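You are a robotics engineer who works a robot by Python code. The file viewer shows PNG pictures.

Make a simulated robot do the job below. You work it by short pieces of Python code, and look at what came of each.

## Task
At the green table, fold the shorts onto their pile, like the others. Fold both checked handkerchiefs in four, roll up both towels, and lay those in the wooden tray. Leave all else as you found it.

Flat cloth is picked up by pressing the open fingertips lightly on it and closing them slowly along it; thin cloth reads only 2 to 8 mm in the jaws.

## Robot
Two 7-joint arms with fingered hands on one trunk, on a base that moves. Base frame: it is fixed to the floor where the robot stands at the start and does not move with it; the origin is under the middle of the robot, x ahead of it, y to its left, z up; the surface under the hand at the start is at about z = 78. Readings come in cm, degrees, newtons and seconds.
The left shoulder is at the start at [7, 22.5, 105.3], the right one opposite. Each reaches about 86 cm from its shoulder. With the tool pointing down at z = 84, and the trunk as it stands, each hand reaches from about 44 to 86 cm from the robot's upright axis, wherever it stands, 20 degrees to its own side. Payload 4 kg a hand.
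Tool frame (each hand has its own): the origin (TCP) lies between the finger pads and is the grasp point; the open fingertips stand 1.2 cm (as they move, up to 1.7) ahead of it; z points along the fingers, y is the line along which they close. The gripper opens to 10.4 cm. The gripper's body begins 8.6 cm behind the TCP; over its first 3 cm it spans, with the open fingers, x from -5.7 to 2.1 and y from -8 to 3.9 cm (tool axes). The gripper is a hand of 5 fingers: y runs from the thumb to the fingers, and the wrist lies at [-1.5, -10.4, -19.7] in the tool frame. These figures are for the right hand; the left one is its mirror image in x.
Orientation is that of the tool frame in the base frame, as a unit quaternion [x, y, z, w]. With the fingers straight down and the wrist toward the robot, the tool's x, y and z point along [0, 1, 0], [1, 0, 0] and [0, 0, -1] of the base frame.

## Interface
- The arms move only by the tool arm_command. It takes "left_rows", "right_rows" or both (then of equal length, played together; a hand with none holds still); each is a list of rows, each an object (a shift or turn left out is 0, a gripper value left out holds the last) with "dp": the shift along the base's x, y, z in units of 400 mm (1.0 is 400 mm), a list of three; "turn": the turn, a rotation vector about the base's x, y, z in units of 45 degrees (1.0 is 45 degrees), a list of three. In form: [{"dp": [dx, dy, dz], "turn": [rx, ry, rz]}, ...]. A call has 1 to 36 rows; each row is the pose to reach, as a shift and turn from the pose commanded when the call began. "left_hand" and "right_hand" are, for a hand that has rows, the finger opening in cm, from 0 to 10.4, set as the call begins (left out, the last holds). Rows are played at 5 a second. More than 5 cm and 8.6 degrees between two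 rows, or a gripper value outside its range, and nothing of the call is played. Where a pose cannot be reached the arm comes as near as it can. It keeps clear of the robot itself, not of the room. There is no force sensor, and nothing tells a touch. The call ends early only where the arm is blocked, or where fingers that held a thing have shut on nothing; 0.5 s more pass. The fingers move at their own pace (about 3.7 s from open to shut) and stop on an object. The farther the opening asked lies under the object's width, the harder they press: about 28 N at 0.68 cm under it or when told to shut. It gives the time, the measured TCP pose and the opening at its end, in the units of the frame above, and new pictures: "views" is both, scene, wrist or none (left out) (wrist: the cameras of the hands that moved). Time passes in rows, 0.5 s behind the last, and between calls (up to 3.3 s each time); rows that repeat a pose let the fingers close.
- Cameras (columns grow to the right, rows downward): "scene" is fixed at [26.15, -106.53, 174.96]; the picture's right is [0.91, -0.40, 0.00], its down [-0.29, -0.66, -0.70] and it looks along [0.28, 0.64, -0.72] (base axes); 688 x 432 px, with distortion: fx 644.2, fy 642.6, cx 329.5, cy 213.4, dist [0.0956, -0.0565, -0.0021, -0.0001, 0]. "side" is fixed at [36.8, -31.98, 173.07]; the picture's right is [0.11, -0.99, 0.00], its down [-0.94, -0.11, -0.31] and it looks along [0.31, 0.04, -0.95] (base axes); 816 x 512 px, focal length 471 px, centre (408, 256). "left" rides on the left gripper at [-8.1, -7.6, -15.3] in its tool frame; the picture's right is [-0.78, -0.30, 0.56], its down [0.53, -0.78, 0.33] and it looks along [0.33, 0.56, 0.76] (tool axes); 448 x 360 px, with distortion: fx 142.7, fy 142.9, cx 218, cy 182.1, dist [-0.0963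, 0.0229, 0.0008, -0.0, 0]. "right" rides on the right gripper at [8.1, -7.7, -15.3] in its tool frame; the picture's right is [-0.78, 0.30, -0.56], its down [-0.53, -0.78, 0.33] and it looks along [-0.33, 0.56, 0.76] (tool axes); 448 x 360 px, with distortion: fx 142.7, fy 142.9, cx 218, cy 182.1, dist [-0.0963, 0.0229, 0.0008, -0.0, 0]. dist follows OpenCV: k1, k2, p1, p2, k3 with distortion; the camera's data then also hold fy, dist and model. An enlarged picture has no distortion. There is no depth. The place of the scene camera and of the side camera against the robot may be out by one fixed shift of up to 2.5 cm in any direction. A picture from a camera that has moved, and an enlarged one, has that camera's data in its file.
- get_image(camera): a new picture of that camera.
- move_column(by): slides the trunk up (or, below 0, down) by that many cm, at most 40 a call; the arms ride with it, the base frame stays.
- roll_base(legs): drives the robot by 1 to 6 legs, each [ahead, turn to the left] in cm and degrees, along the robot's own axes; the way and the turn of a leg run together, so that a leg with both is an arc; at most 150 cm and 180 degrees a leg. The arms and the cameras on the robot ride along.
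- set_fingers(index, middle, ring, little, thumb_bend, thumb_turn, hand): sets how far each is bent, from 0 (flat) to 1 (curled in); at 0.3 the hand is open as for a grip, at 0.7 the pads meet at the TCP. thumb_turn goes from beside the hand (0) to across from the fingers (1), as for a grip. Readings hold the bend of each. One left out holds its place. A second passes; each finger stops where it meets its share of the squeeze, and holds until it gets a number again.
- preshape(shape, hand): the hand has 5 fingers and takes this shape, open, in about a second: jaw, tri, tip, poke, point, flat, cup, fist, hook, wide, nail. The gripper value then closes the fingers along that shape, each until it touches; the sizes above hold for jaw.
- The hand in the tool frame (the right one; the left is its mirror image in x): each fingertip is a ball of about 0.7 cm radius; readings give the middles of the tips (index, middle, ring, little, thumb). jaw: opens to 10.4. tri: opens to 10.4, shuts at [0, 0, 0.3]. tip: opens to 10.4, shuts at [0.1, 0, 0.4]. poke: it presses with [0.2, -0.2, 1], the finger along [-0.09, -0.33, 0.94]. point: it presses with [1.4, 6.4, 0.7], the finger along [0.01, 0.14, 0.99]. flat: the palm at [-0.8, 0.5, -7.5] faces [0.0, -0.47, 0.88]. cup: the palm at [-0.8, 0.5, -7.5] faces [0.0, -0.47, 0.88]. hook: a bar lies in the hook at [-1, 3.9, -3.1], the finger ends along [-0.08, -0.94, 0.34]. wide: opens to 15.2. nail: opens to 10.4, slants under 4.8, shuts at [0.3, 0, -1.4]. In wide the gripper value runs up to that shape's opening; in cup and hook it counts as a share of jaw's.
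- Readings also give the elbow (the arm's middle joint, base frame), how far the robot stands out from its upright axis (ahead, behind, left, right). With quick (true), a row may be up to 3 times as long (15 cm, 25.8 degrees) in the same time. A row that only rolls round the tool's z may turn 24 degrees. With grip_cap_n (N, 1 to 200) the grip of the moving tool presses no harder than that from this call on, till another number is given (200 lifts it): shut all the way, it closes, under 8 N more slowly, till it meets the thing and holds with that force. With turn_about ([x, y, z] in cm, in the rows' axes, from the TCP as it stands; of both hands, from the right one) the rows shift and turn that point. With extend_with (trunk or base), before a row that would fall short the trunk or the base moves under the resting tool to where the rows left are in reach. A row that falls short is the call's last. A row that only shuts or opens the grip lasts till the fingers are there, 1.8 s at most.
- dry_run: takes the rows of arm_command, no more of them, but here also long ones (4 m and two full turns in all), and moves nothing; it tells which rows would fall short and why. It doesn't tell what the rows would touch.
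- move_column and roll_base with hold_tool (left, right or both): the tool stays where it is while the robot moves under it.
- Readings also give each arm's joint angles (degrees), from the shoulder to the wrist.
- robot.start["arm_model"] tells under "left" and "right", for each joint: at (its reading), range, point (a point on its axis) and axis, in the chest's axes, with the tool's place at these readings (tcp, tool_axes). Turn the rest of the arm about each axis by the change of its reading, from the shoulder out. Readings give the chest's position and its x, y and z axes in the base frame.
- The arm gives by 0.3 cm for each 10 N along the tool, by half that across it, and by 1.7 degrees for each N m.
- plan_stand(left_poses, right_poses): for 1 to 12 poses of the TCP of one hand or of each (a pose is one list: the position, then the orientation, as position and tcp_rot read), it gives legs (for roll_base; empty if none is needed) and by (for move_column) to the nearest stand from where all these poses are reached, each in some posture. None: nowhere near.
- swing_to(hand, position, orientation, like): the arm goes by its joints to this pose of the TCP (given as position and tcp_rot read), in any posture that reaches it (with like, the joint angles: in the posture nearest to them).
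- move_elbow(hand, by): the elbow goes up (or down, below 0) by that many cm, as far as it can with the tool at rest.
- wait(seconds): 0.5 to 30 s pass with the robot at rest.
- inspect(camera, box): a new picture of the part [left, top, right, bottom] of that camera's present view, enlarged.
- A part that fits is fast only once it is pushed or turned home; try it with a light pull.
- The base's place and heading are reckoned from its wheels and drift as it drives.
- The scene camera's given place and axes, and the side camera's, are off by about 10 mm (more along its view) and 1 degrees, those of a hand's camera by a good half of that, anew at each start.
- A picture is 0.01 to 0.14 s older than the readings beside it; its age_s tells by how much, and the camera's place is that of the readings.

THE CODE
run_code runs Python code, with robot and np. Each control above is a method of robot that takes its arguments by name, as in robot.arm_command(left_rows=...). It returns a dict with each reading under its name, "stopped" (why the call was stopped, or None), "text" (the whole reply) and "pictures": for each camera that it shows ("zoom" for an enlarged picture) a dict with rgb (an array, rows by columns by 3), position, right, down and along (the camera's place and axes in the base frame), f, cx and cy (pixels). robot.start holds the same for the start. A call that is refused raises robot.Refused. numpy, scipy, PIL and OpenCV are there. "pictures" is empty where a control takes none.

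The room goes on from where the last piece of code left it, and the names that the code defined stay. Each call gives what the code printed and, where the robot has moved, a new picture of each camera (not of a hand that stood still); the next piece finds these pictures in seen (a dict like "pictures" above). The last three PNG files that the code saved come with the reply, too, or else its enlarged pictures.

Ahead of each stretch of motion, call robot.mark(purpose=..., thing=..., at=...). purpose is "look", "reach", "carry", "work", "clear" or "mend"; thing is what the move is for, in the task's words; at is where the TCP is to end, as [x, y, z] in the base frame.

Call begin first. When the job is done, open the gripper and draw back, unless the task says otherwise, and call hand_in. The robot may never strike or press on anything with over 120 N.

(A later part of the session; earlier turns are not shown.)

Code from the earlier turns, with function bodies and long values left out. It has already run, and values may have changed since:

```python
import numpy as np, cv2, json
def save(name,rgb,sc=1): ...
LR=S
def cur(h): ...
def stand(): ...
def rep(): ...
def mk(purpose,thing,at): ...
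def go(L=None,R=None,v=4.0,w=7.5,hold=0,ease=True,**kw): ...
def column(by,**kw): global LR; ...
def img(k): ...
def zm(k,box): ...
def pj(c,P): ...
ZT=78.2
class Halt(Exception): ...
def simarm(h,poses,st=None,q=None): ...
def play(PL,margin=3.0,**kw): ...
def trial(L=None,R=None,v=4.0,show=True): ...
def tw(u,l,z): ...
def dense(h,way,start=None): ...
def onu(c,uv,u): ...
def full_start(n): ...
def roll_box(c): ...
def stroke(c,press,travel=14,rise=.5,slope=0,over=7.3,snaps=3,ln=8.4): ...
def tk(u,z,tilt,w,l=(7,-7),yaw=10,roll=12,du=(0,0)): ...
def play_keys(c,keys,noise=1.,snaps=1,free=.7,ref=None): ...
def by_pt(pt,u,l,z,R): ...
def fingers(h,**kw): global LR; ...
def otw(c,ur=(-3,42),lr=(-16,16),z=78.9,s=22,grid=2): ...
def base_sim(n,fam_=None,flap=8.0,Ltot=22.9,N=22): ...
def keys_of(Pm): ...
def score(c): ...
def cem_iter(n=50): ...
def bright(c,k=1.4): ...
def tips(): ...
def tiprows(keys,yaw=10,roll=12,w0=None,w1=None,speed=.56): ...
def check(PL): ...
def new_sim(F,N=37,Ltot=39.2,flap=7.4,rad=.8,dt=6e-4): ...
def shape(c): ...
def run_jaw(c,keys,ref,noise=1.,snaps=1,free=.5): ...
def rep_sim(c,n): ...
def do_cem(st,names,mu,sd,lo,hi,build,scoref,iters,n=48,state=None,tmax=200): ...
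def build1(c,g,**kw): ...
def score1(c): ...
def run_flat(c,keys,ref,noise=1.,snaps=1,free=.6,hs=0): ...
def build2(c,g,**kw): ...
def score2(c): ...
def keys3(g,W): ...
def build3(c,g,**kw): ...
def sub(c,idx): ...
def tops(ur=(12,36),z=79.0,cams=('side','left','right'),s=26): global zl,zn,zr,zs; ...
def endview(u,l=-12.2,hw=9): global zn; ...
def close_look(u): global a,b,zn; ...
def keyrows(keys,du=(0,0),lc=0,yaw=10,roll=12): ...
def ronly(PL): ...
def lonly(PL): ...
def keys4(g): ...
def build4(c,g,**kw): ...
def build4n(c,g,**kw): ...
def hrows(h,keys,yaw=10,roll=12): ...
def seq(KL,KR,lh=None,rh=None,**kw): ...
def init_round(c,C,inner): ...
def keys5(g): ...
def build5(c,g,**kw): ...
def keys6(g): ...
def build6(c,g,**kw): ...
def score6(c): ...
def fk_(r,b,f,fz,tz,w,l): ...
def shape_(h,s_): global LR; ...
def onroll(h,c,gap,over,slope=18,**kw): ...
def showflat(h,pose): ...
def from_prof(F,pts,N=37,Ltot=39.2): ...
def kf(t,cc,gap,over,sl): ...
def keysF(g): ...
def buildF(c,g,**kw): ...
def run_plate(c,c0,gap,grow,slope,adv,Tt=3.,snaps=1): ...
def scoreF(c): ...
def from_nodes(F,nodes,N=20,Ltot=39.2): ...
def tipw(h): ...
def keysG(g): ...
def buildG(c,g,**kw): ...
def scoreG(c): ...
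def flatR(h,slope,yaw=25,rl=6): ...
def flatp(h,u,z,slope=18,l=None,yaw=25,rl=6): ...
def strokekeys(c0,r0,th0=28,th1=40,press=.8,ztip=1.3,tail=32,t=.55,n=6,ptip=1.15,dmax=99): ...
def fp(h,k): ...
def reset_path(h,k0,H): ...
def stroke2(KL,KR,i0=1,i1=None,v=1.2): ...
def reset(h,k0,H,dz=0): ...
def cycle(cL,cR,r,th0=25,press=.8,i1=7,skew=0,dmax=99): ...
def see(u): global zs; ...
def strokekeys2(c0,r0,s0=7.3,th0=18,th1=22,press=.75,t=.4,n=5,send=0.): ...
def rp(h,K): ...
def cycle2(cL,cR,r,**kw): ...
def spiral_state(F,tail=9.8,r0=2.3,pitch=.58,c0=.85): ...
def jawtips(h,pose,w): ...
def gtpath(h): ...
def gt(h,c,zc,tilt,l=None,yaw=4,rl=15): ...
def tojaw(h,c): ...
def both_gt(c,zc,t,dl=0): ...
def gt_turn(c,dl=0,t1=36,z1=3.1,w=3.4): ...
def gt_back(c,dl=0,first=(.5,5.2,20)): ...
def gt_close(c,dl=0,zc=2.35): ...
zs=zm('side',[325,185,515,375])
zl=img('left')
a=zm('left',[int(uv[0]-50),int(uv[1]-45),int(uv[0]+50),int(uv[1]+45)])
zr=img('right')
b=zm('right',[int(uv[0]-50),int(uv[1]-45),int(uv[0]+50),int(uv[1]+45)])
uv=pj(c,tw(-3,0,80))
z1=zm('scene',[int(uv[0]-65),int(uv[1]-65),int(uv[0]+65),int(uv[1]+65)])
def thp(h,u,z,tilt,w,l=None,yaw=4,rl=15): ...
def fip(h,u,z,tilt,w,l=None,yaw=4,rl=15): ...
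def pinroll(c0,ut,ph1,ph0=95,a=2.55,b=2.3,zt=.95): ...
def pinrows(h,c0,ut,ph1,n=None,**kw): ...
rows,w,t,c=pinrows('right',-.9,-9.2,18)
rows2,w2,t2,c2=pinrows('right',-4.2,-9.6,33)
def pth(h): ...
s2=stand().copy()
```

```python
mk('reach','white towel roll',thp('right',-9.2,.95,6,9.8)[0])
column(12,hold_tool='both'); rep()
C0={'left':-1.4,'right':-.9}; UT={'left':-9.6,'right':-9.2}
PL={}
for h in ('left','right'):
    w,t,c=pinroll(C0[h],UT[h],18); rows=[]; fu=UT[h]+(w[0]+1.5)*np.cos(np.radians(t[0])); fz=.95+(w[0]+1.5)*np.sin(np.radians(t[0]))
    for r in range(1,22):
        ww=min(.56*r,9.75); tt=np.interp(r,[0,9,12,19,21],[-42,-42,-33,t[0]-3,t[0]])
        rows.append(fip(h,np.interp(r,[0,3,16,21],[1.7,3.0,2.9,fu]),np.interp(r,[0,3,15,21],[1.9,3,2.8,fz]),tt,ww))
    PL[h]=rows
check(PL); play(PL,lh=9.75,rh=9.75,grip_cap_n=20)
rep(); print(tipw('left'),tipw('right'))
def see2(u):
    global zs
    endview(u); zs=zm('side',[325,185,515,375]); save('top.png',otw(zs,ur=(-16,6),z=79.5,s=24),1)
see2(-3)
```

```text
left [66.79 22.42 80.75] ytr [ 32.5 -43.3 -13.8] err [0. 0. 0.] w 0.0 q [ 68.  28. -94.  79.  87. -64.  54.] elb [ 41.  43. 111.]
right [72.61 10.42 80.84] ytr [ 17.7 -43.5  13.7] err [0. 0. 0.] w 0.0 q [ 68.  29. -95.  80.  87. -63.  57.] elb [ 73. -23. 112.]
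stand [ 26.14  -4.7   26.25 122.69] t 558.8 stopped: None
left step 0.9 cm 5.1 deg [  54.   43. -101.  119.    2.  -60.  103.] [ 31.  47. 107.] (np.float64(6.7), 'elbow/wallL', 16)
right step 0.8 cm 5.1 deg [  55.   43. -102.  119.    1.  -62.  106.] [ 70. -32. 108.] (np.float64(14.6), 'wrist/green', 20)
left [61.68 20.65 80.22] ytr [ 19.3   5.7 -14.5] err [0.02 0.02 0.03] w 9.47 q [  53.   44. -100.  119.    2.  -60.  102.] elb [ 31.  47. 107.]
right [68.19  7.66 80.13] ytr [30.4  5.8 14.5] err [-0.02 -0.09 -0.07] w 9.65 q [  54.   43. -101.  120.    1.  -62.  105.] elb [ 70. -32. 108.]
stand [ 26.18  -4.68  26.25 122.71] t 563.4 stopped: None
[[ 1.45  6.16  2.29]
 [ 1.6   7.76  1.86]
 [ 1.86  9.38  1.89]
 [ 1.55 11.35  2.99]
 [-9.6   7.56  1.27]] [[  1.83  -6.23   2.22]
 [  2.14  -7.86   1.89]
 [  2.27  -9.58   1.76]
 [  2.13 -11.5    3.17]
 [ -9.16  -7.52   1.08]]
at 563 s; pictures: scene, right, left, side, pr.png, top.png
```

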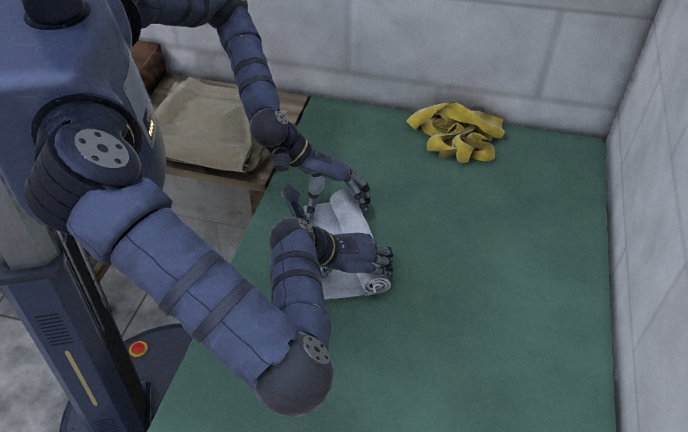

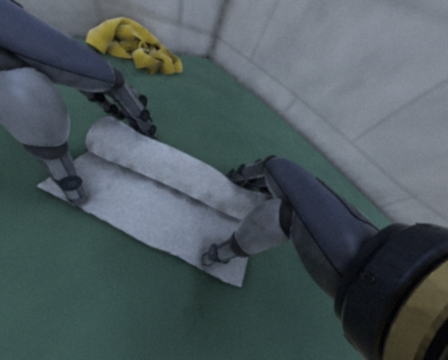

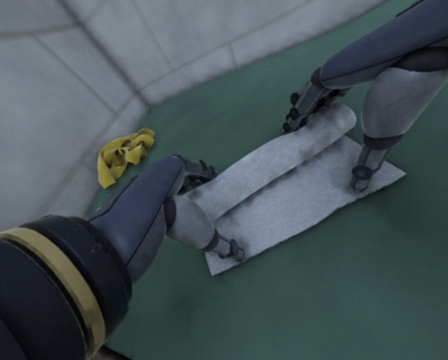

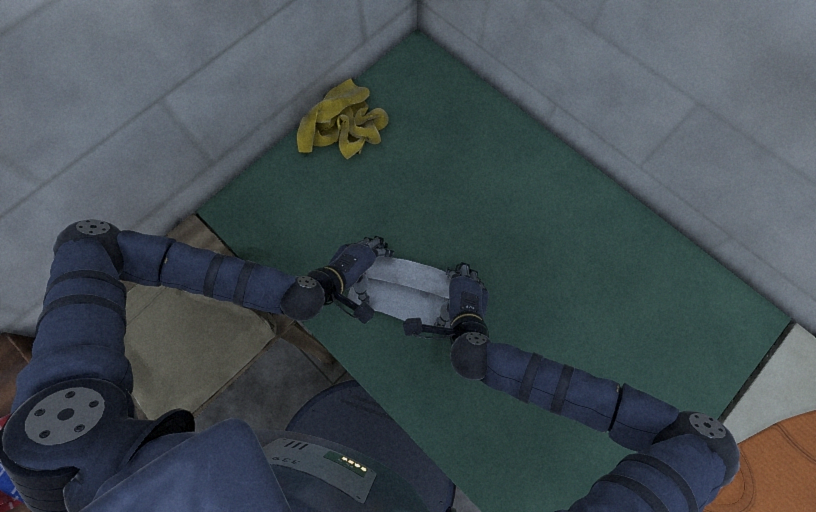

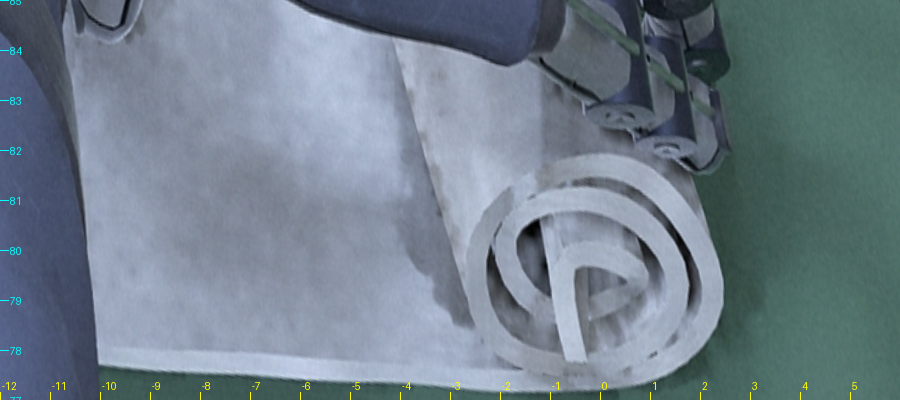

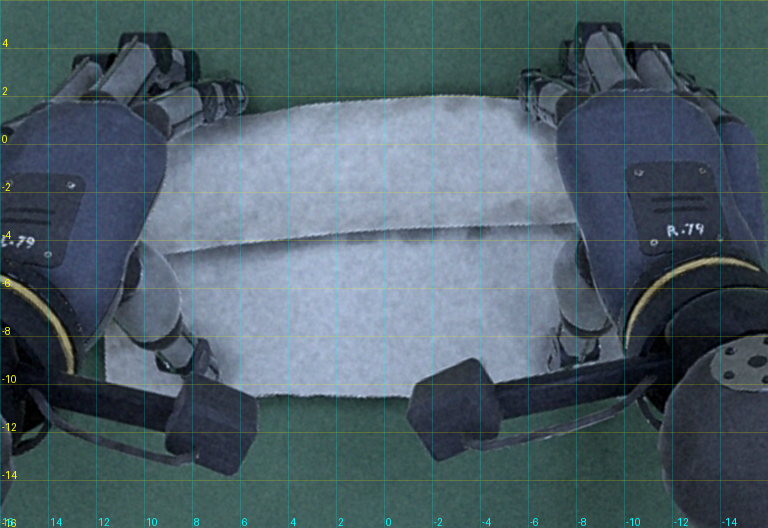

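```python
print(LR['left_fingertips'],LR['right_fingertips'])
def pinPL(C0,UT,ph1,w0,wend,z0={'left':.72,'right':.8},zt=.88):
    n=int(np.ceil((w0-wend)/.56)); PL={}
    for h in ('left','right'):
        w,t,c=pinroll(C0[h],UT[h],ph1); ws=np.maximum(w0-.56*np.arange(1,n+2),wend); print(h,w[[0,-1]].round(1),t[[0,-1]].round(),c[-1].round(1))
        PL[h]=[thp(h,UT[h],np.interp(x,[wend,w0],[zt,z0[h]]),np.interp(x,w[::-1],t[::-1])+1.2,x) for x in ws]
    return PL
PL=pinPL({'left':-1.6,'right':-.85},{'left':-9.6,'right':-9.15},18,9.75,5.4); check(PL)
mk('work','roll up the white towel',PL['right'][-1][0])
play(PL,lh=5.4,rh=5.4,margin=2)
rep(); print(tipw('left'),tipw('right')); see2(-4)
```

```text
[[-0.57, 5.52, 0.42], [1.09, 5.51, 0.44], [2.67, 5.65, 0.01], [4.27, 5.31, -1.58], [-0.02, -5.65, 0.22]] [[0.6, 5.49, 0.41], [-1.08, 5.65, 0.34], [-2.79, 5.65, 0.03], [-4.27, 5.51, -1.83], [0.08, -5.63, 0.33]]
left [9.5 5.2] [ 6. 32.] -4.7
right [9.8 5.4] [ 6. 31.] -4.0
left step 0.9 cm 3.6 deg [  39.   42. -105.  120.  -44.  -72.  113.] [ 27.  44. 102.] (np.float64(5.9), 'fore/pile', 7)
right step 0.9 cm 5.3 deg [  41.   41. -107.  120.  -43.  -76.  115.] [ 66. -33. 102.] (np.float64(8.5), 'wrist/green', 8)
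left [59.46 18.86 81.16] ytr [ 13.4  32.5 -10.6] err [0.01 0.02 0.02] w 3.17 q [  38.   42. -104.  120.  -44.  -72.  113.] elb [ 27.  44. 102.]
right [65.38  7.12 81.  ] ytr [36.4 32.4 10.7] err [ 0.   -0.08 -0.14] w 2.84 q [  40.   41. -107.  120.  -43.  -76.  114.] elb [ 66. -33. 102.]
stand [ 26.16  -4.69  26.25 122.58] t 566.3 stopped: None
[[-4.72  5.68  4.  ]
 [-4.43  7.33  3.56]
 [-4.72  8.95  3.47]
 [-4.87 10.79  4.12]
 [-8.86  6.51  1.31]] [[ -4.36  -5.82   3.8 ]
 [ -4.17  -7.44   3.37]
 [ -4.27  -9.21   3.31]
 [ -4.56 -10.79   3.91]
 [ -8.29  -6.59   1.26]]
at 566 s; pictures: scene, right, left, side, pr.png, top.png
```

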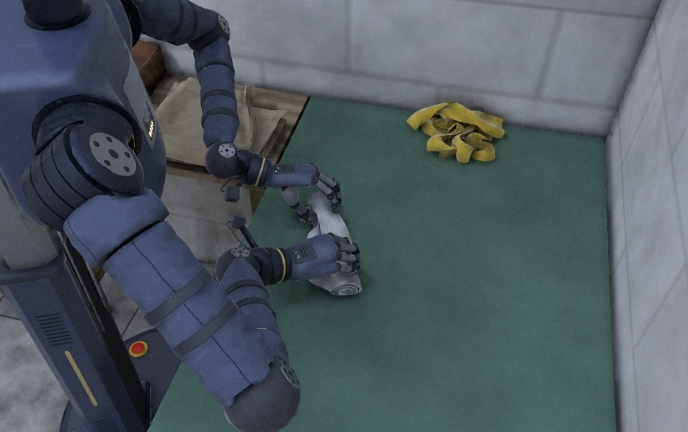

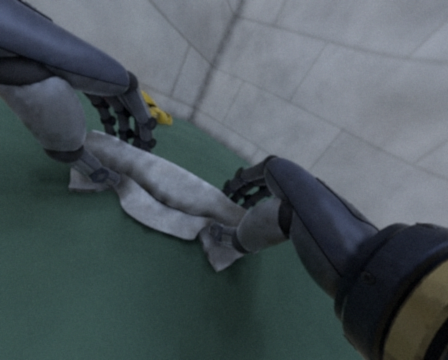

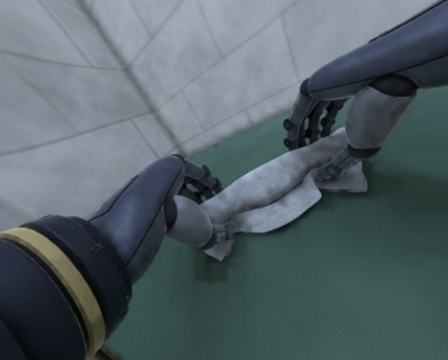

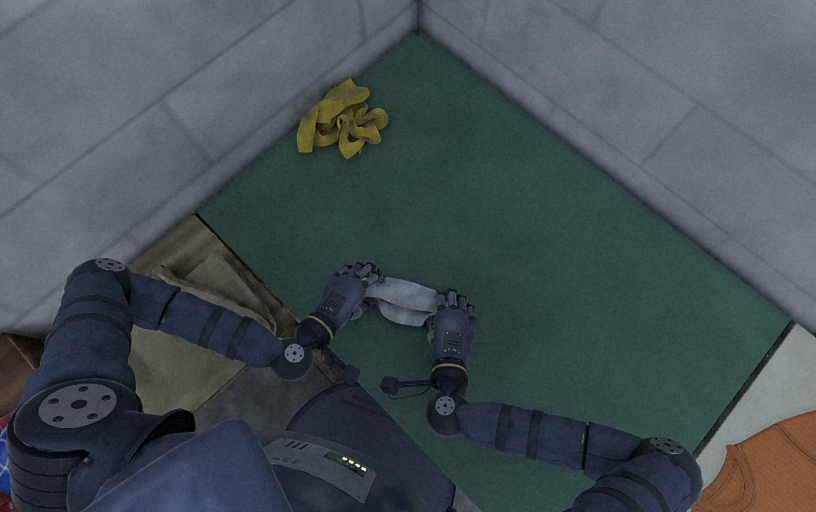

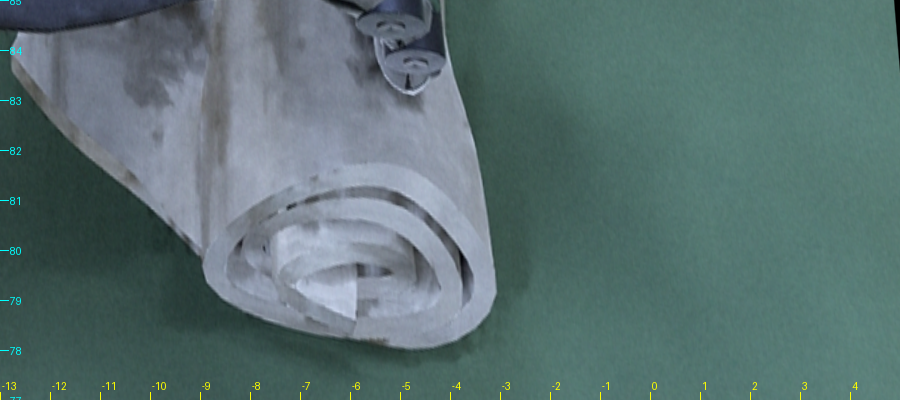

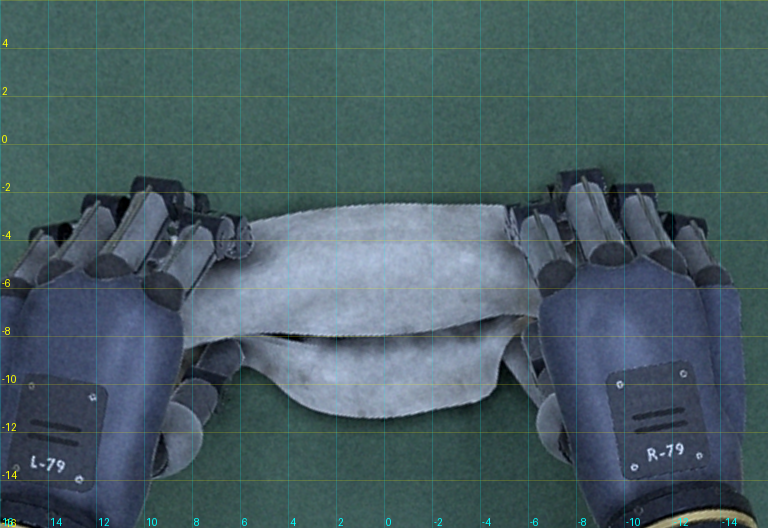

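```python
print(LR['text'][:1500])
a=zm('left',[170,110,390,290]); b=zm('right',[58,110,278,290]); save('a.png',np.hstack([bright(a,1.5),bright(b,1.5)]),1.8)
c=img('scene'); uv=pj(c,tw(-6,-5,80)); z1=zm('scene',[int(uv[0]-55),int(uv[1]-65),int(uv[0]+55),int(uv[1]+40)]); save('b.png',bright(z1,1.4),1.6)
```

```text
clock: 566.3
left_position: [57.99, -23.43, 81.16]
left_tcp_rot: [0.795, 0.532, 0.074, 0.283]
left_gripper_width: 3.17
left_shape: jaw
left_bend: [0.58, 0.58, 0.62, 0.63, 0.57, 1.0]
left_fingertips: [[-0.61, 2.35, 0.38], [1.12, 2.24, 0.46], [2.63, 1.83, -0.03], [4.26, 1.91, -1.12], [-0.14, -2.64, 0.34]]
left_joint angles: [38.5, 42.5, -104.3, 120.3, -44.3, -71.6, 112.7]
left_elbow: [48.8, 16.5, 102.2]
right_position: [55.21, -36.28, 81.0]
right_tcp_rot: [0.709, 0.642, 0.257, 0.139]
right_gripper_width: 2.84
right_shape: jaw
right_bend: [0.57, 0.59, 0.62, 0.63, 0.59, 1.0]
right_fingertips: [[0.55, 2.29, 0.37], [-1.13, 2.11, 0.4], [-2.82, 1.87, -0.06], [-4.18, 1.83, -1.11], [0.1, -2.44, 0.33]]
right_joint angles: [40.1, 41.2, -106.6, 120.0, -43.2, -75.8, 114.4]
right_elbow: [30.7, -67.7, 102.2]
left joints allow a turn about the tool's z of: [310.0, -130.0]
right joints allow a turn about the tool's z of: [130.0, -320.0]
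trunk travel left (down, up): [-72.1, 21.9]
robot x, y, heading: [17.38, -20.89, -12.7]
stands out: [44.0, 27.0, 50.0, 50.0]
chest position: [17.29, -20.81, 122.58]
chest axes: [[0.9755, -0.22, 0.0001], [0.22, 0.9755, -0.0001], [0.0, 0.0001, 1.0]]
at 566 s; pictures: a.png, b.png
```

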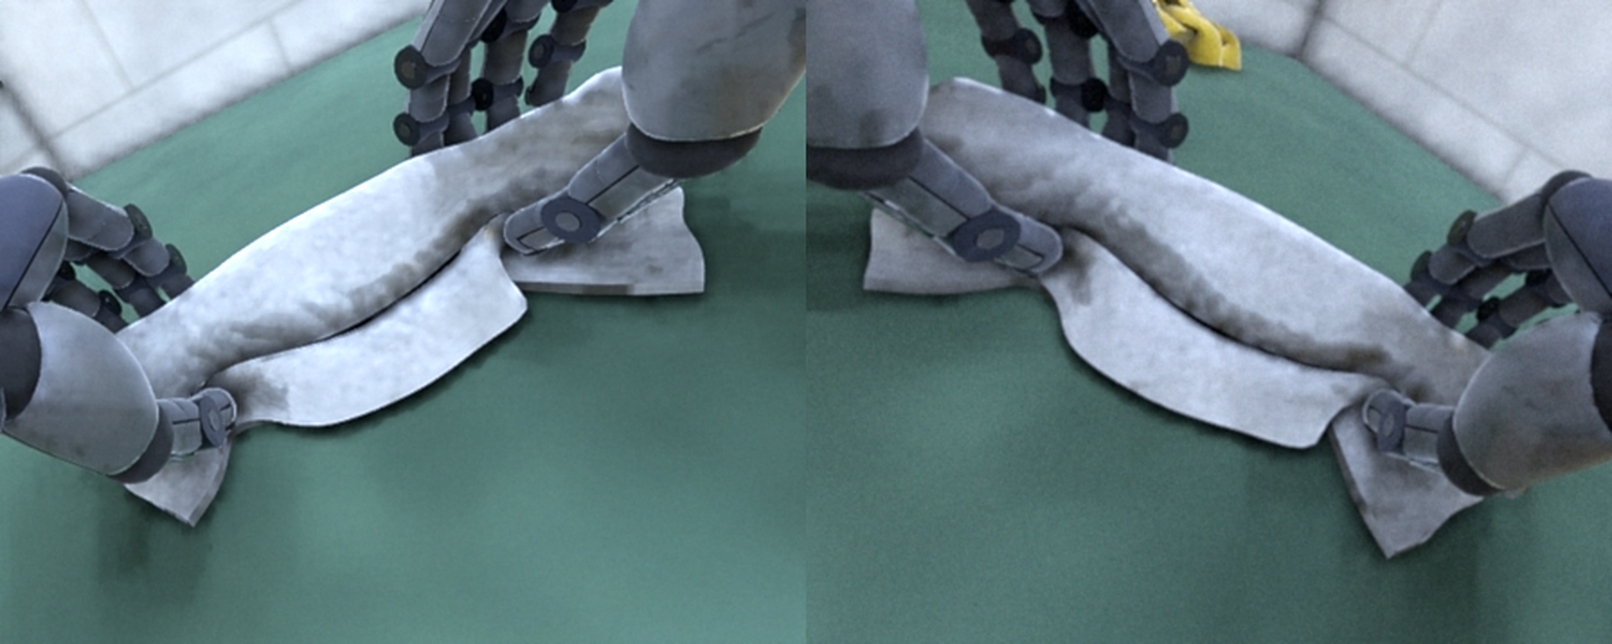

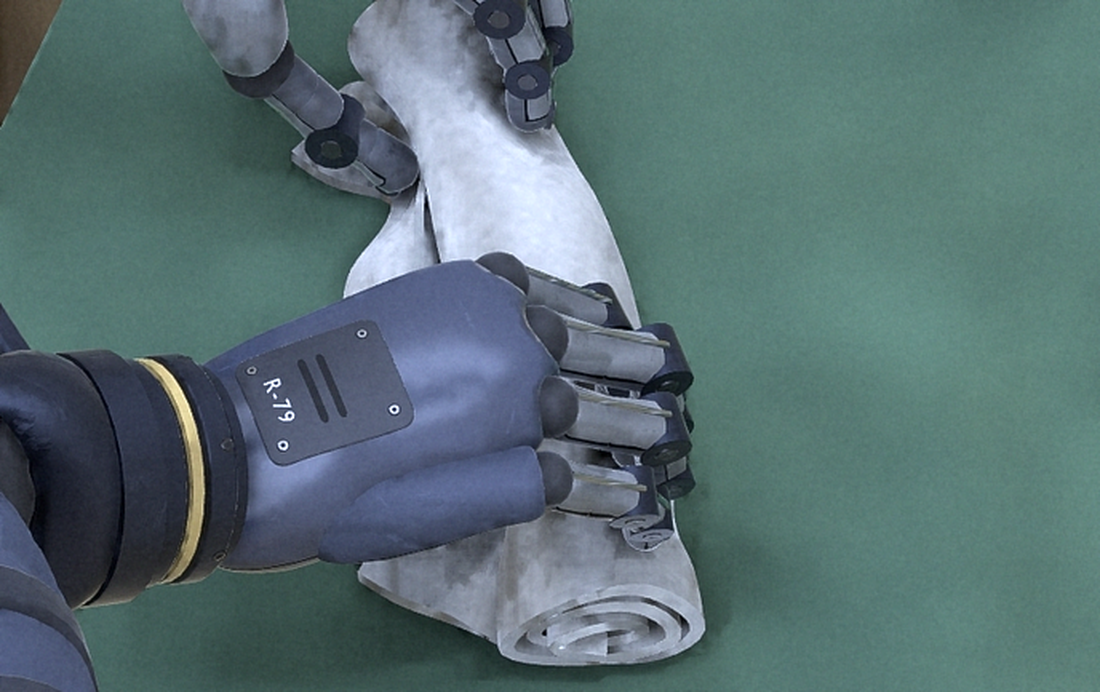

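```python
FAM5=np.array([[2.1,.9,1.0,.15,.22],[2.1,.9,1.0,.15,.32],[2.1,.9,.7,.25,.28],[2.2,1.1,1.2,.25,.25],[2.0,.8,.8,.3,.35],[2.2,.9,.9,.2,.28]])
cT=spiral_state(FAM5,tail=7.5,r0=2.35); run_flat(cT,[(0,3.3,4.0,40),(.8,3.3,3.9,40)],0,noise=0,free=0); print([x.round(1) for x in shape(cT)]); cT.log=[]
def keysH(g): return [(0,g['f0']+.8,g['z0'],g['s0']),(.25,g['f0'],g['z0'],g['s0']),(.8,g['f1'],g['z1'],g['s0']),(1.4,g['f2'],g['z2'],g['s2']),(2.0,g['f3'],g['z3'],g['s2']),(2.5,g['f4'],g['z4'],g['s2'])]
def buildH(c,g,**kw):
    tn,neg,a,b,h,_=shape(c); c.T0=(a+b)/2-c.x[:,0].real; c.x00=c.x[:,0].real.copy(); c.capold=None; run_flat(c,keysH(g),(a+b)/2,noise=.9,free=0,**kw)
def scoreH(c):
    tn,neg,a,b,h,_=shape(c); return c.T0-((a+b)/2-c.x[:,0].real)-.1*(c.x00-c.x[:,0].real)
nh=['f0','z0','s0','f1','z1','f2','z2','s2','f3','z3','f4','z4']
sH=do_cem(cT,nh,[3.3,1.,65,2,2.4,.3,3.6,60,-1.8,4.3,-4,4.4],[.4,.3,12,.5,.4,.6,.4,12,.7,.3,.8,.3],[2,.8,35,-2,.8,-5,1,30,-8,2,-9,2],[6,3,95,4,4.5,3,6,95,2,6,0,6],buildH,scoreH,14,n=48,tmax=150)
c=rep_sim(cT,2); buildH(c,dict(zip(nh,sH['mu'])),snaps=8); print(scoreH(c).round(1)); c.draw('simA.png',xr=(-10,6),h=6.5,sc=10)
```

```text
[array([1392. , 1392.1, 1393.2, 1383.4, 1396. , 1383.8]), array([3.6, 3.7, 4.1, 4.2, 4.2, 4. ]), array([-1.4, -1.4, -1.4, -1.4, -1.4, -1.5]), array([3.7, 3.7, 3.6, 3.6, 3.6, 3.5]), array([4. , 3.9, 4.1, 4.1, 4.1, 4.1]), array([9.5, 9.5, 9.5, 9.5, 9.5, 9.5])]
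cand 0.70 best 2.40 elite 1.26 all 0.62 | cand 0.81 best 2.34 elite 1.38 all 0.80 | cand 1.01 best 2.36 elite 1.59 all 0.82 | cand 1.07 best 2.84 elite 1.62 all 0.97 | 
{'f0': 3.2, 'z0': 1.1, 's0': 67.28, 'f1': 2.34, 'z1': 2.3, 'f2': 0.14, 'z2': 3.85, 's2': 64.09, 'f3': -0.62, 'z3': 4.47, 'f4': -4.06, 'z4': 3.89}
[0.3 1.1 1.9 2.4 2.5 2.5 0.3 1.  2.1 1.9 0.5 2.5]
at 566 s; pictures: simA.png
```

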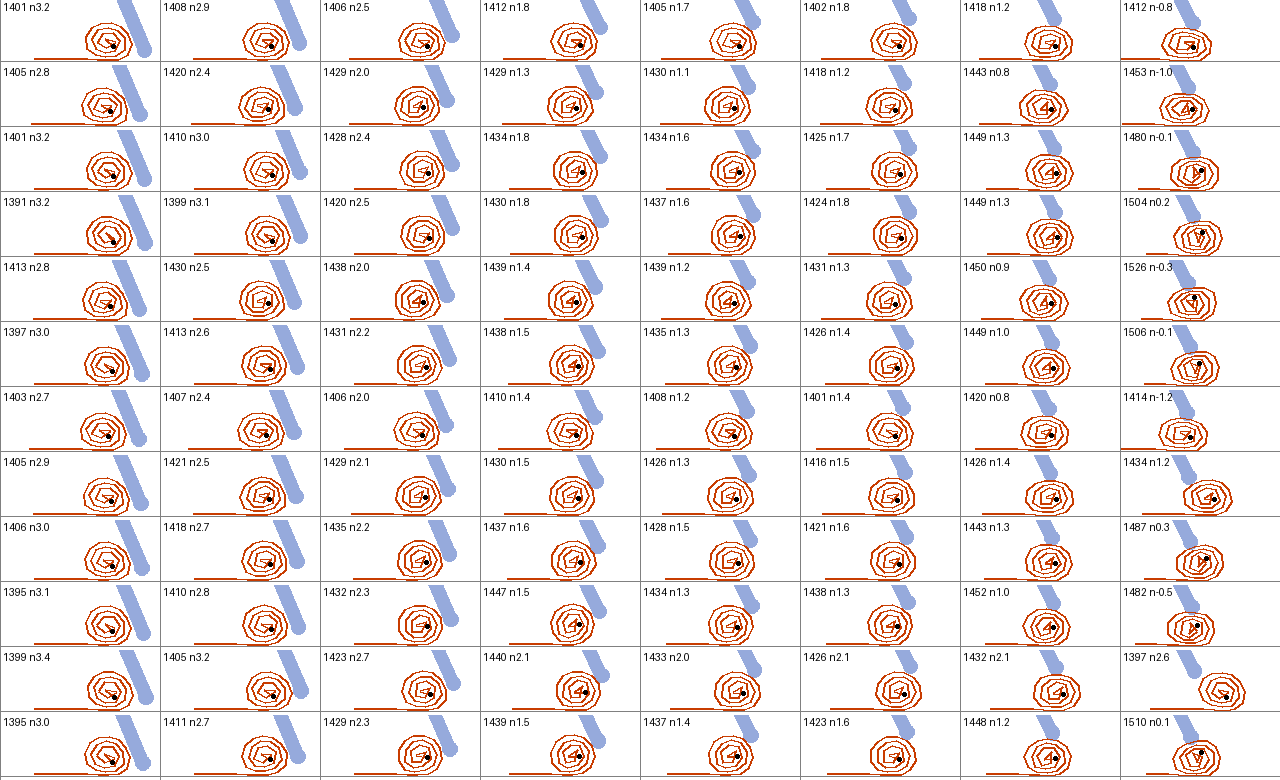

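```python
PL={}
for h,u0 in (('left',-8.86),('right',-8.3)):
    rows=[]
    for r in range(1,13):
        ww=min(3.0+.56*r,6.8)
        rows.append(thp(h,u0+np.interp(r,[0,7,9,12],[0,-3.5,-3.3,-1.6]),np.interp(r,[0,2,6,8,12],[1.25,1.0,1.0,1.6,3.0]),np.interp(r,[0,7,12],[32,19,3]),ww))
    PL[h]=rows
check(PL); mk('mend','straighten the white towel\'s end',PL['right'][-1][0]); play(PL,lh=6.8,rh=6.8,margin=2)
rep(); print(tipw('left'),tipw('right')); see2(-6)
a=zm('left',[170,110,390,290]); b=zm('right',[58,110,278,290]); save('a.png',np.hstack([bright(a,1.5),bright(b,1.5)]),1.8)
```

```text
left step 0.6 cm 3.2 deg [ 52.  44. -98. 124.   6. -64. 100.] [ 31.  47. 107.] (np.float64(6.1), 'fore/pile', 0)
right step 0.6 cm 3.2 deg [ 53.  43. -99. 124.   5. -66. 103.] [ 70. -32. 107.] (np.float64(8.8), 'wrist/green', 0)
left [59.91 19.01 81.68] ytr [ 20.    3.2 -14.7] err [0.   0.01 0.  ] w 6.88 q [ 53.  44. -99. 124.   5. -64. 100.] elb [ 31.  47. 107.]
right [65.9   7.46 81.47] ytr [30.   3.3 15. ] err [ 0.   -0.04 -0.21] w 3.78 q [ 53.  44. -99. 124.   4. -66. 103.] elb [ 70. -32. 107.]
stand [ 26.16  -4.7   26.25 122.62] t 569.4 stopped: None
[[ -2.18   5.49   3.53]
 [ -2.07   7.15   2.99]
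 [ -1.82   8.89   2.98]
 [ -1.75  10.63   3.85]
 [-10.53   6.71   2.96]] [[ -3.26  -5.68   3.17]
 [ -3.07  -7.28   2.73]
 [ -3.4   -8.96   2.69]
 [ -3.2  -10.79   3.43]
 [ -8.56  -6.64   2.75]]
at 569 s; pictures: scene, right, left, side, pr.png, top.png, a.png
```

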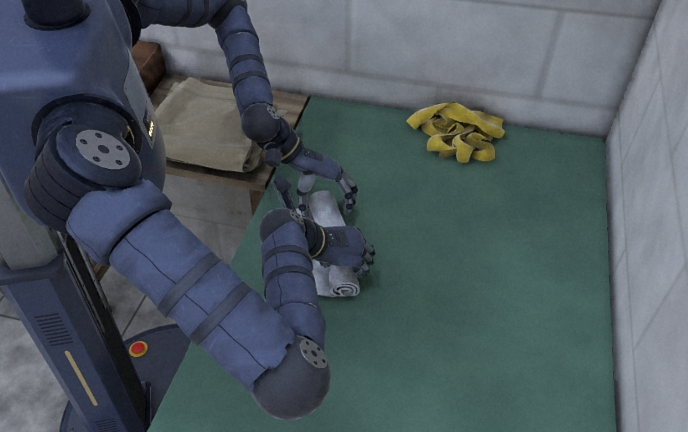

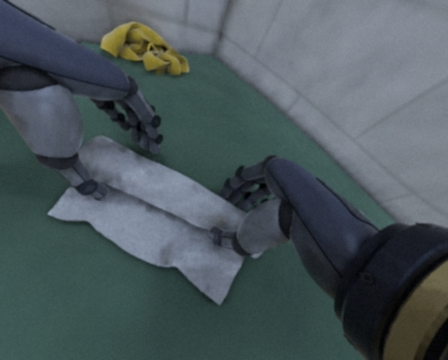

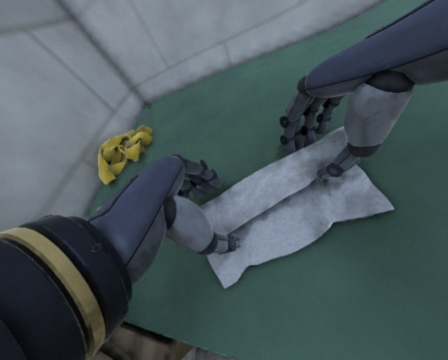

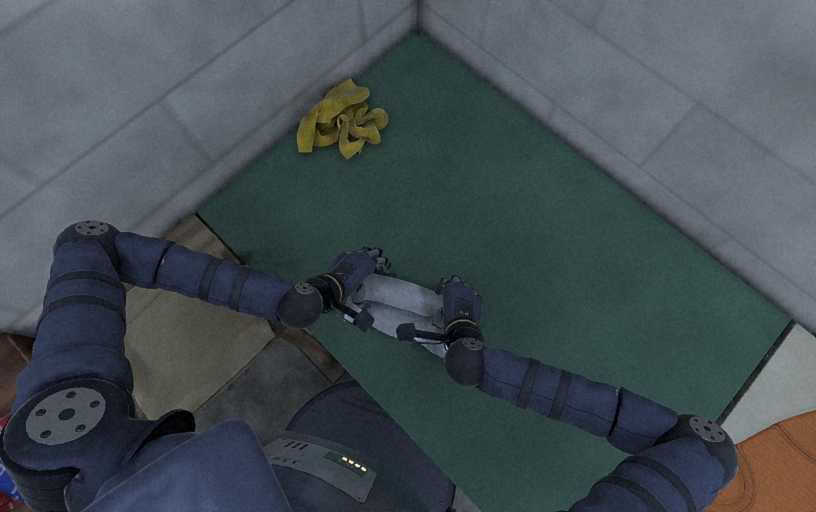

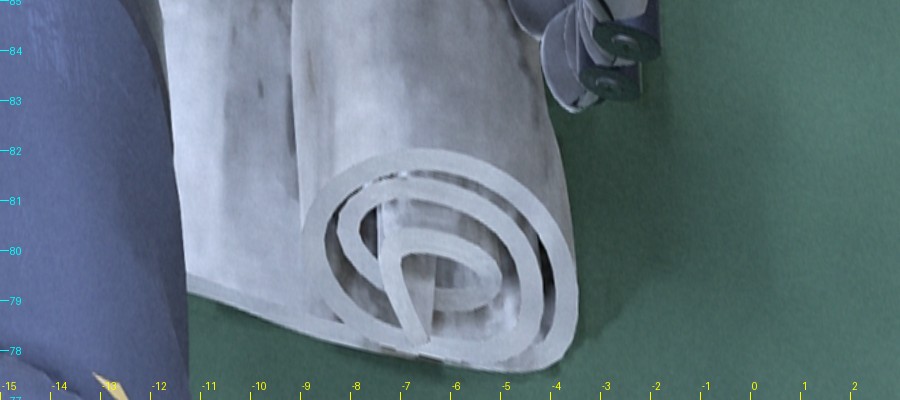

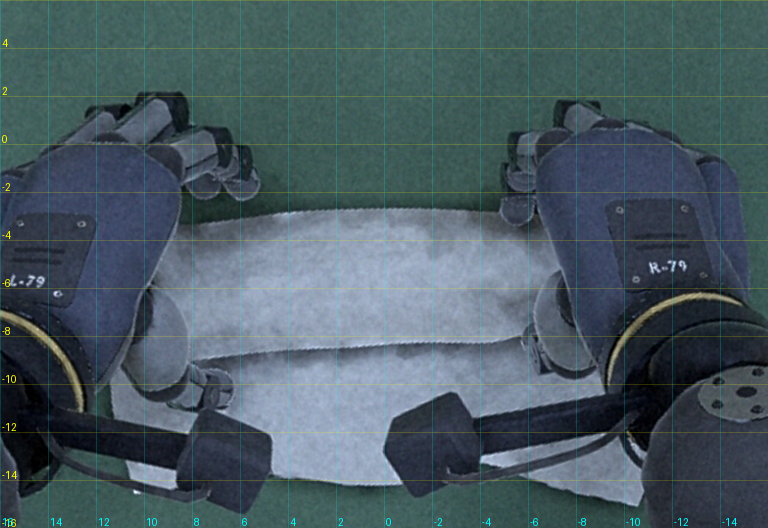

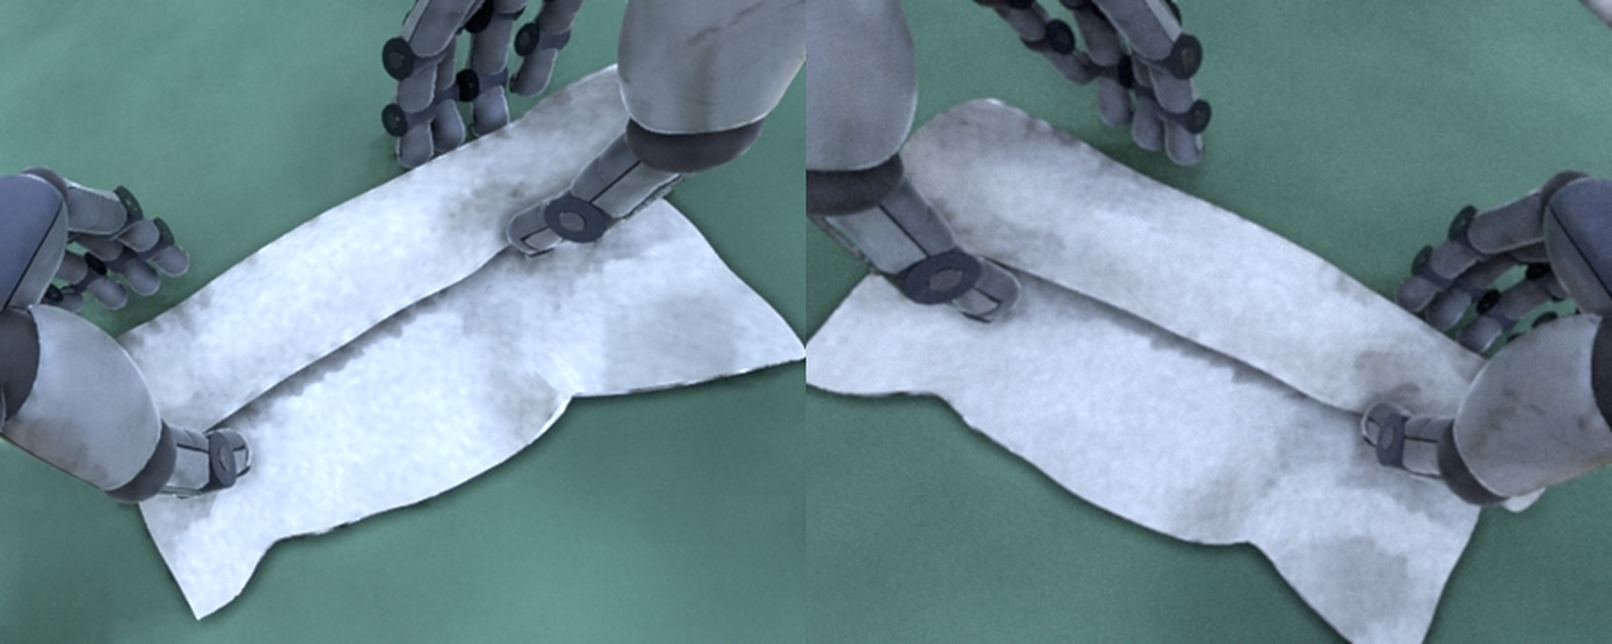

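```python
def gt_grip(CC,w0,t=-22,zc=1.9,hs=('left','right'),cap=12,l={}):
    n=int(np.ceil((w0-3)/.56))+2; PL={}
    for h in hs:
        PL[h]=[gt(h,CC[h],zc+max(0,w0-3-.56*(r-1))/2*np.sin(np.radians(-t)),t,l.get(h)) for r in range(1,n+1)]
    play(PL,grip_cap_n=cap,**{h[0]+'h':0 for h in hs})
CC={'left':-6.3,'right':-5.7}
mk('reach','white towel roll',gt('right',-5.7,1.9,-22)[0])
go(L=[gt('left',CC['left'],3.4,-5),gt('left',CC['left'],3.3,-22)],R=[gt('right',CC['right'],3.2,-5),gt('right',CC['right'],3.3,-22)],v=.5,w=3.5,lh=10.4,rh=10.4)
rep(); print(tipw('right')); zs=zm('side',[325,185,515,375]); save('a.png',otw(zs,ur=(-16,6),z=80.4,s=24),1)
```

```text
left [59.95 19.38 81.78] ytr [ 27.  -22.6 -15.2] err [0.01 0.03 0.01] w 9.83 q [ 64.  41. -97. 114.  49. -59.  85.] elb [ 35.  47. 111.]
right [66.29  7.26 81.69] ytr [ 23.2 -22.3  15.2] err [ 0.07 -0.05 -0.08] w 9.83 q [ 64.  42. -97. 114.  48. -60.  87.] elb [ 72. -30. 111.]
stand [ 26.16  -4.7   26.25 122.66] t 572.3 stopped: None
[[ -0.16  -5.77   1.22]
 [ -0.2   -7.41   0.71]
 [  0.07  -9.03   0.55]
 [  0.39 -11.02   1.91]
 [-11.12  -7.22   5.46]]
at 572 s; pictures: scene, right, left, side, a.png
```

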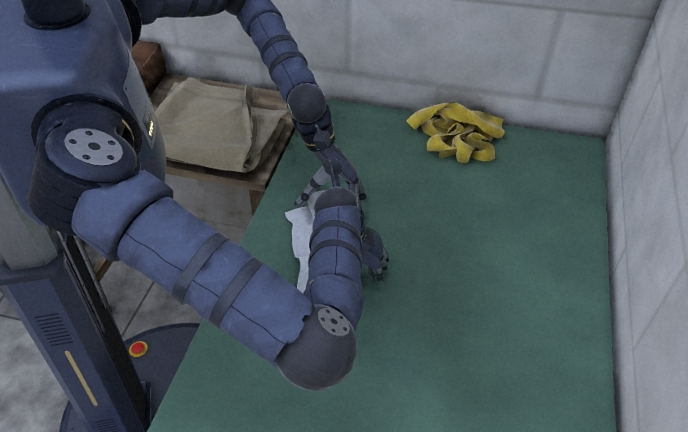

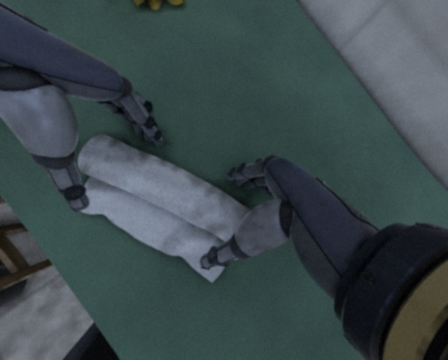

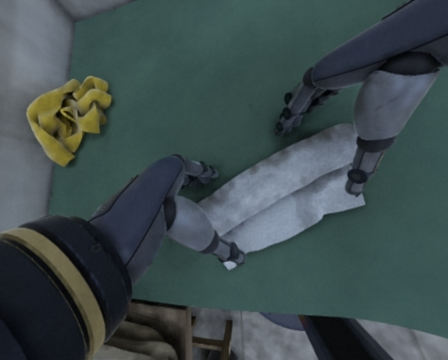

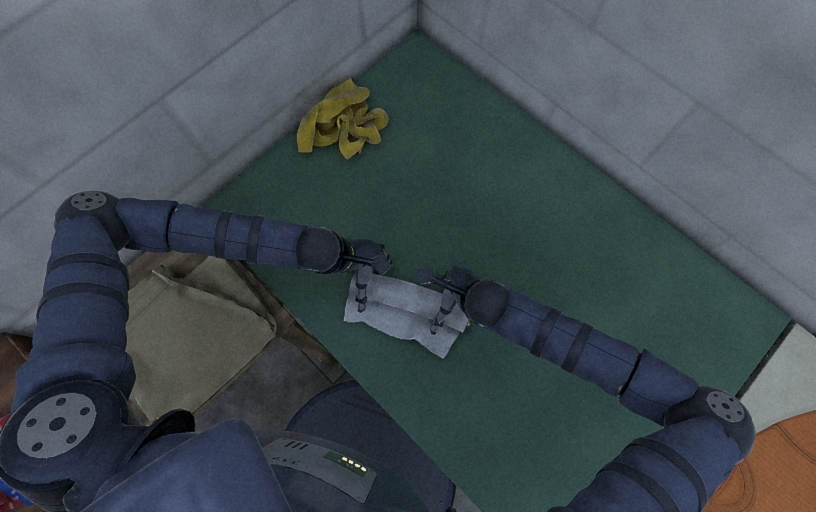

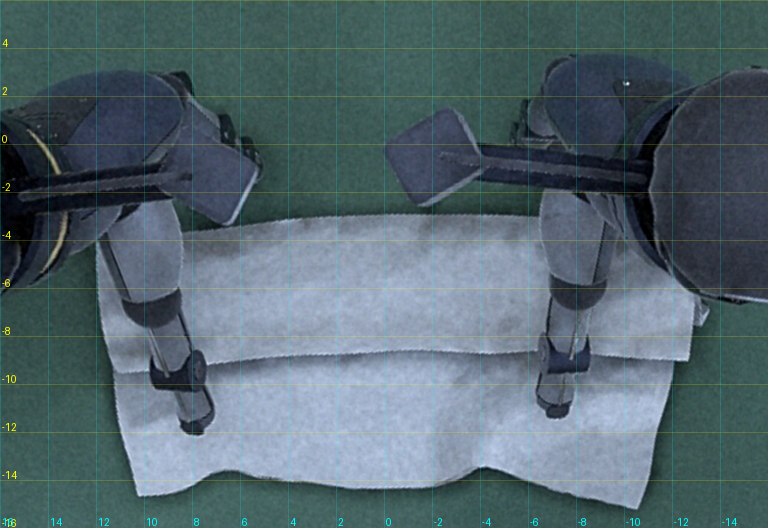

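```python
CC={'left':-6.4,'right':-6.0}
gt_grip(CC,10.2,zc=2.1); print(LR['left_gripper_width'],LR['right_gripper_width'])
if min(LR['left_gripper_width'],LR['right_gripper_width'])<1.2: raise Halt('missed')
ks=[(-4.5,3.3,-12),(0,3.7,15),(5,3.7,38),(7,3.2,50)]
Lk=[gt('left',u-.3*(1-i/3),z,t) for i,(u,z,t) in enumerate(ks)]; Rk=[gt('right',u,z,t) for u,z,t in ks]
mk('work','roll up the white towel',Rk[-1][0])
trial(Lk,Rk,v=2)
go(L=Lk,R=Rk,v=2,w=6,margin=2)
rep(); print(tipw('right')); endview(6); zs=zm('side',[345,145,555,345]); save('top.png',otw(zs,ur=(-6,16),z=80,s=24),1)
```

```text
1.26 4.03
11 rows: every row is in reach
    left [ 40.  35. -96.  96. -61. -61. 125.] [ 31.  42. 101.] (np.float64(1.7), 'fore/pile', 10)
    right [  42.   35. -100.   97.  -58.  -66.  126.] [ 67. -29. 102.] (np.float64(2.8), 'wrist/green', 10)
Traceback (most recent call last):
  File "code307", line 9, in <module>
    go(L=Lk,R=Rk,v=2,w=6,margin=2)
    ~~^^^^^^^^^^^^^^^^^^^^^^^^^^^^
  File "code9", line 70, in go
    return play(PL,**kw)
  File "code71", line 29, in play
    if w[0]<(margin if w[1].split('/')[0] in('upper','elbow','fore') else .7): raise Halt('clearance %s %s elbow %s'%(h,w,el))
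                                                                               ^^^^^^^^^^^^^^^^^^^^^^^^^^^^^^^^^^^^^^^^^^^^^^^
Halt: clearance left (np.float64(1.7), 'fore/pile', 13) elbow [ 30.75  42.06 100.97]
at 576 s; pictures: scene, right, left, side
```

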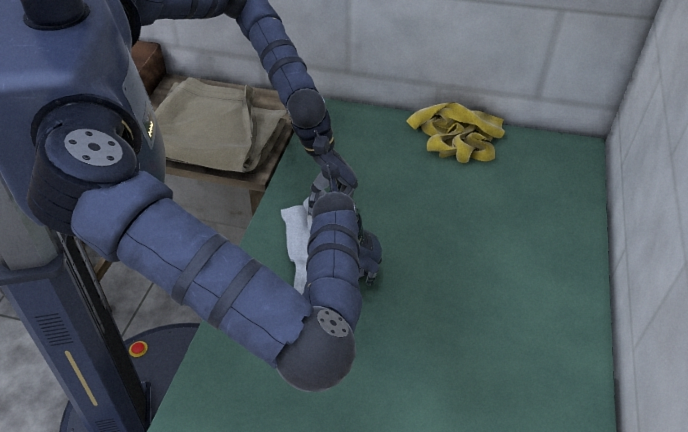

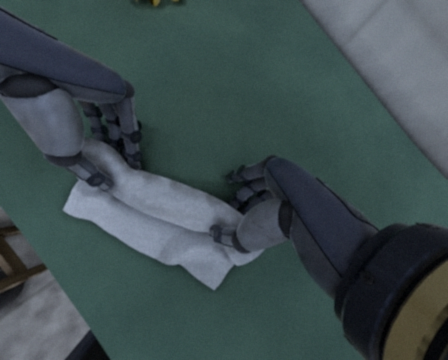

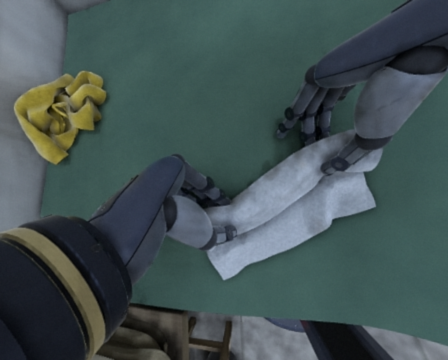

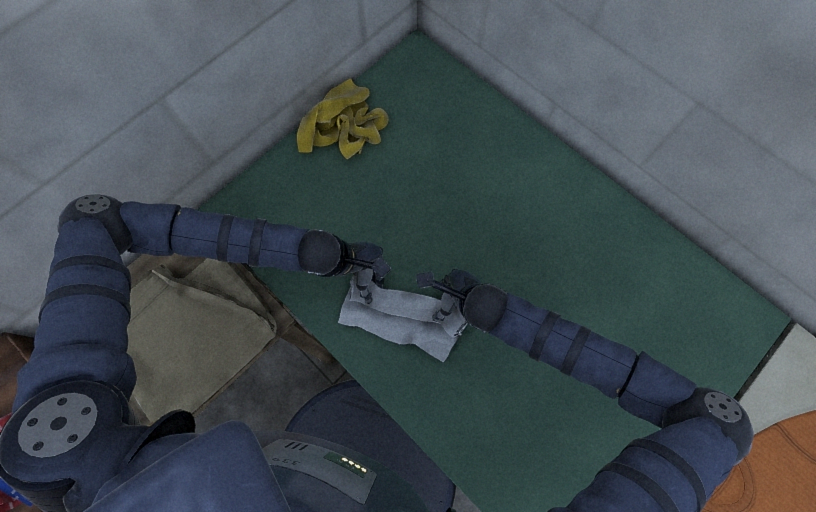

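```python
print(tipw('left'),tipw('right'),LR['left_bend'],LR['right_bend'])
a=zm('left',[170,90,400,300]); b=zm('right',[48,90,278,300]); save('a.png',np.hstack([bright(a,1.4),bright(b,1.4)]),1.9)
zs=zm('side',[325,235,485,375]); save('top.png',otw(zs,ur=(-18,2),z=80.4,s=26),1)
```

```text
[[-5.67  6.07  1.88]
 [-5.49  7.62  1.27]
 [-5.66  9.36  1.41]
 [-5.12 11.23  2.05]
 [-9.22  6.87  3.23]] [[ -0.77  -5.94   0.48]
 [ -5.04  -7.72   1.47]
 [ -5.19  -9.43   1.51]
 [ -1.37 -11.04   0.93]
 [ -8.18  -6.91   3.19]] [0.66, 0.67, 0.7, 0.7, 0.56, 1.0] [0.33, 0.66, 0.7, 0.44, 0.59, 1.0]
at 577 s; pictures: a.png, top.png
```

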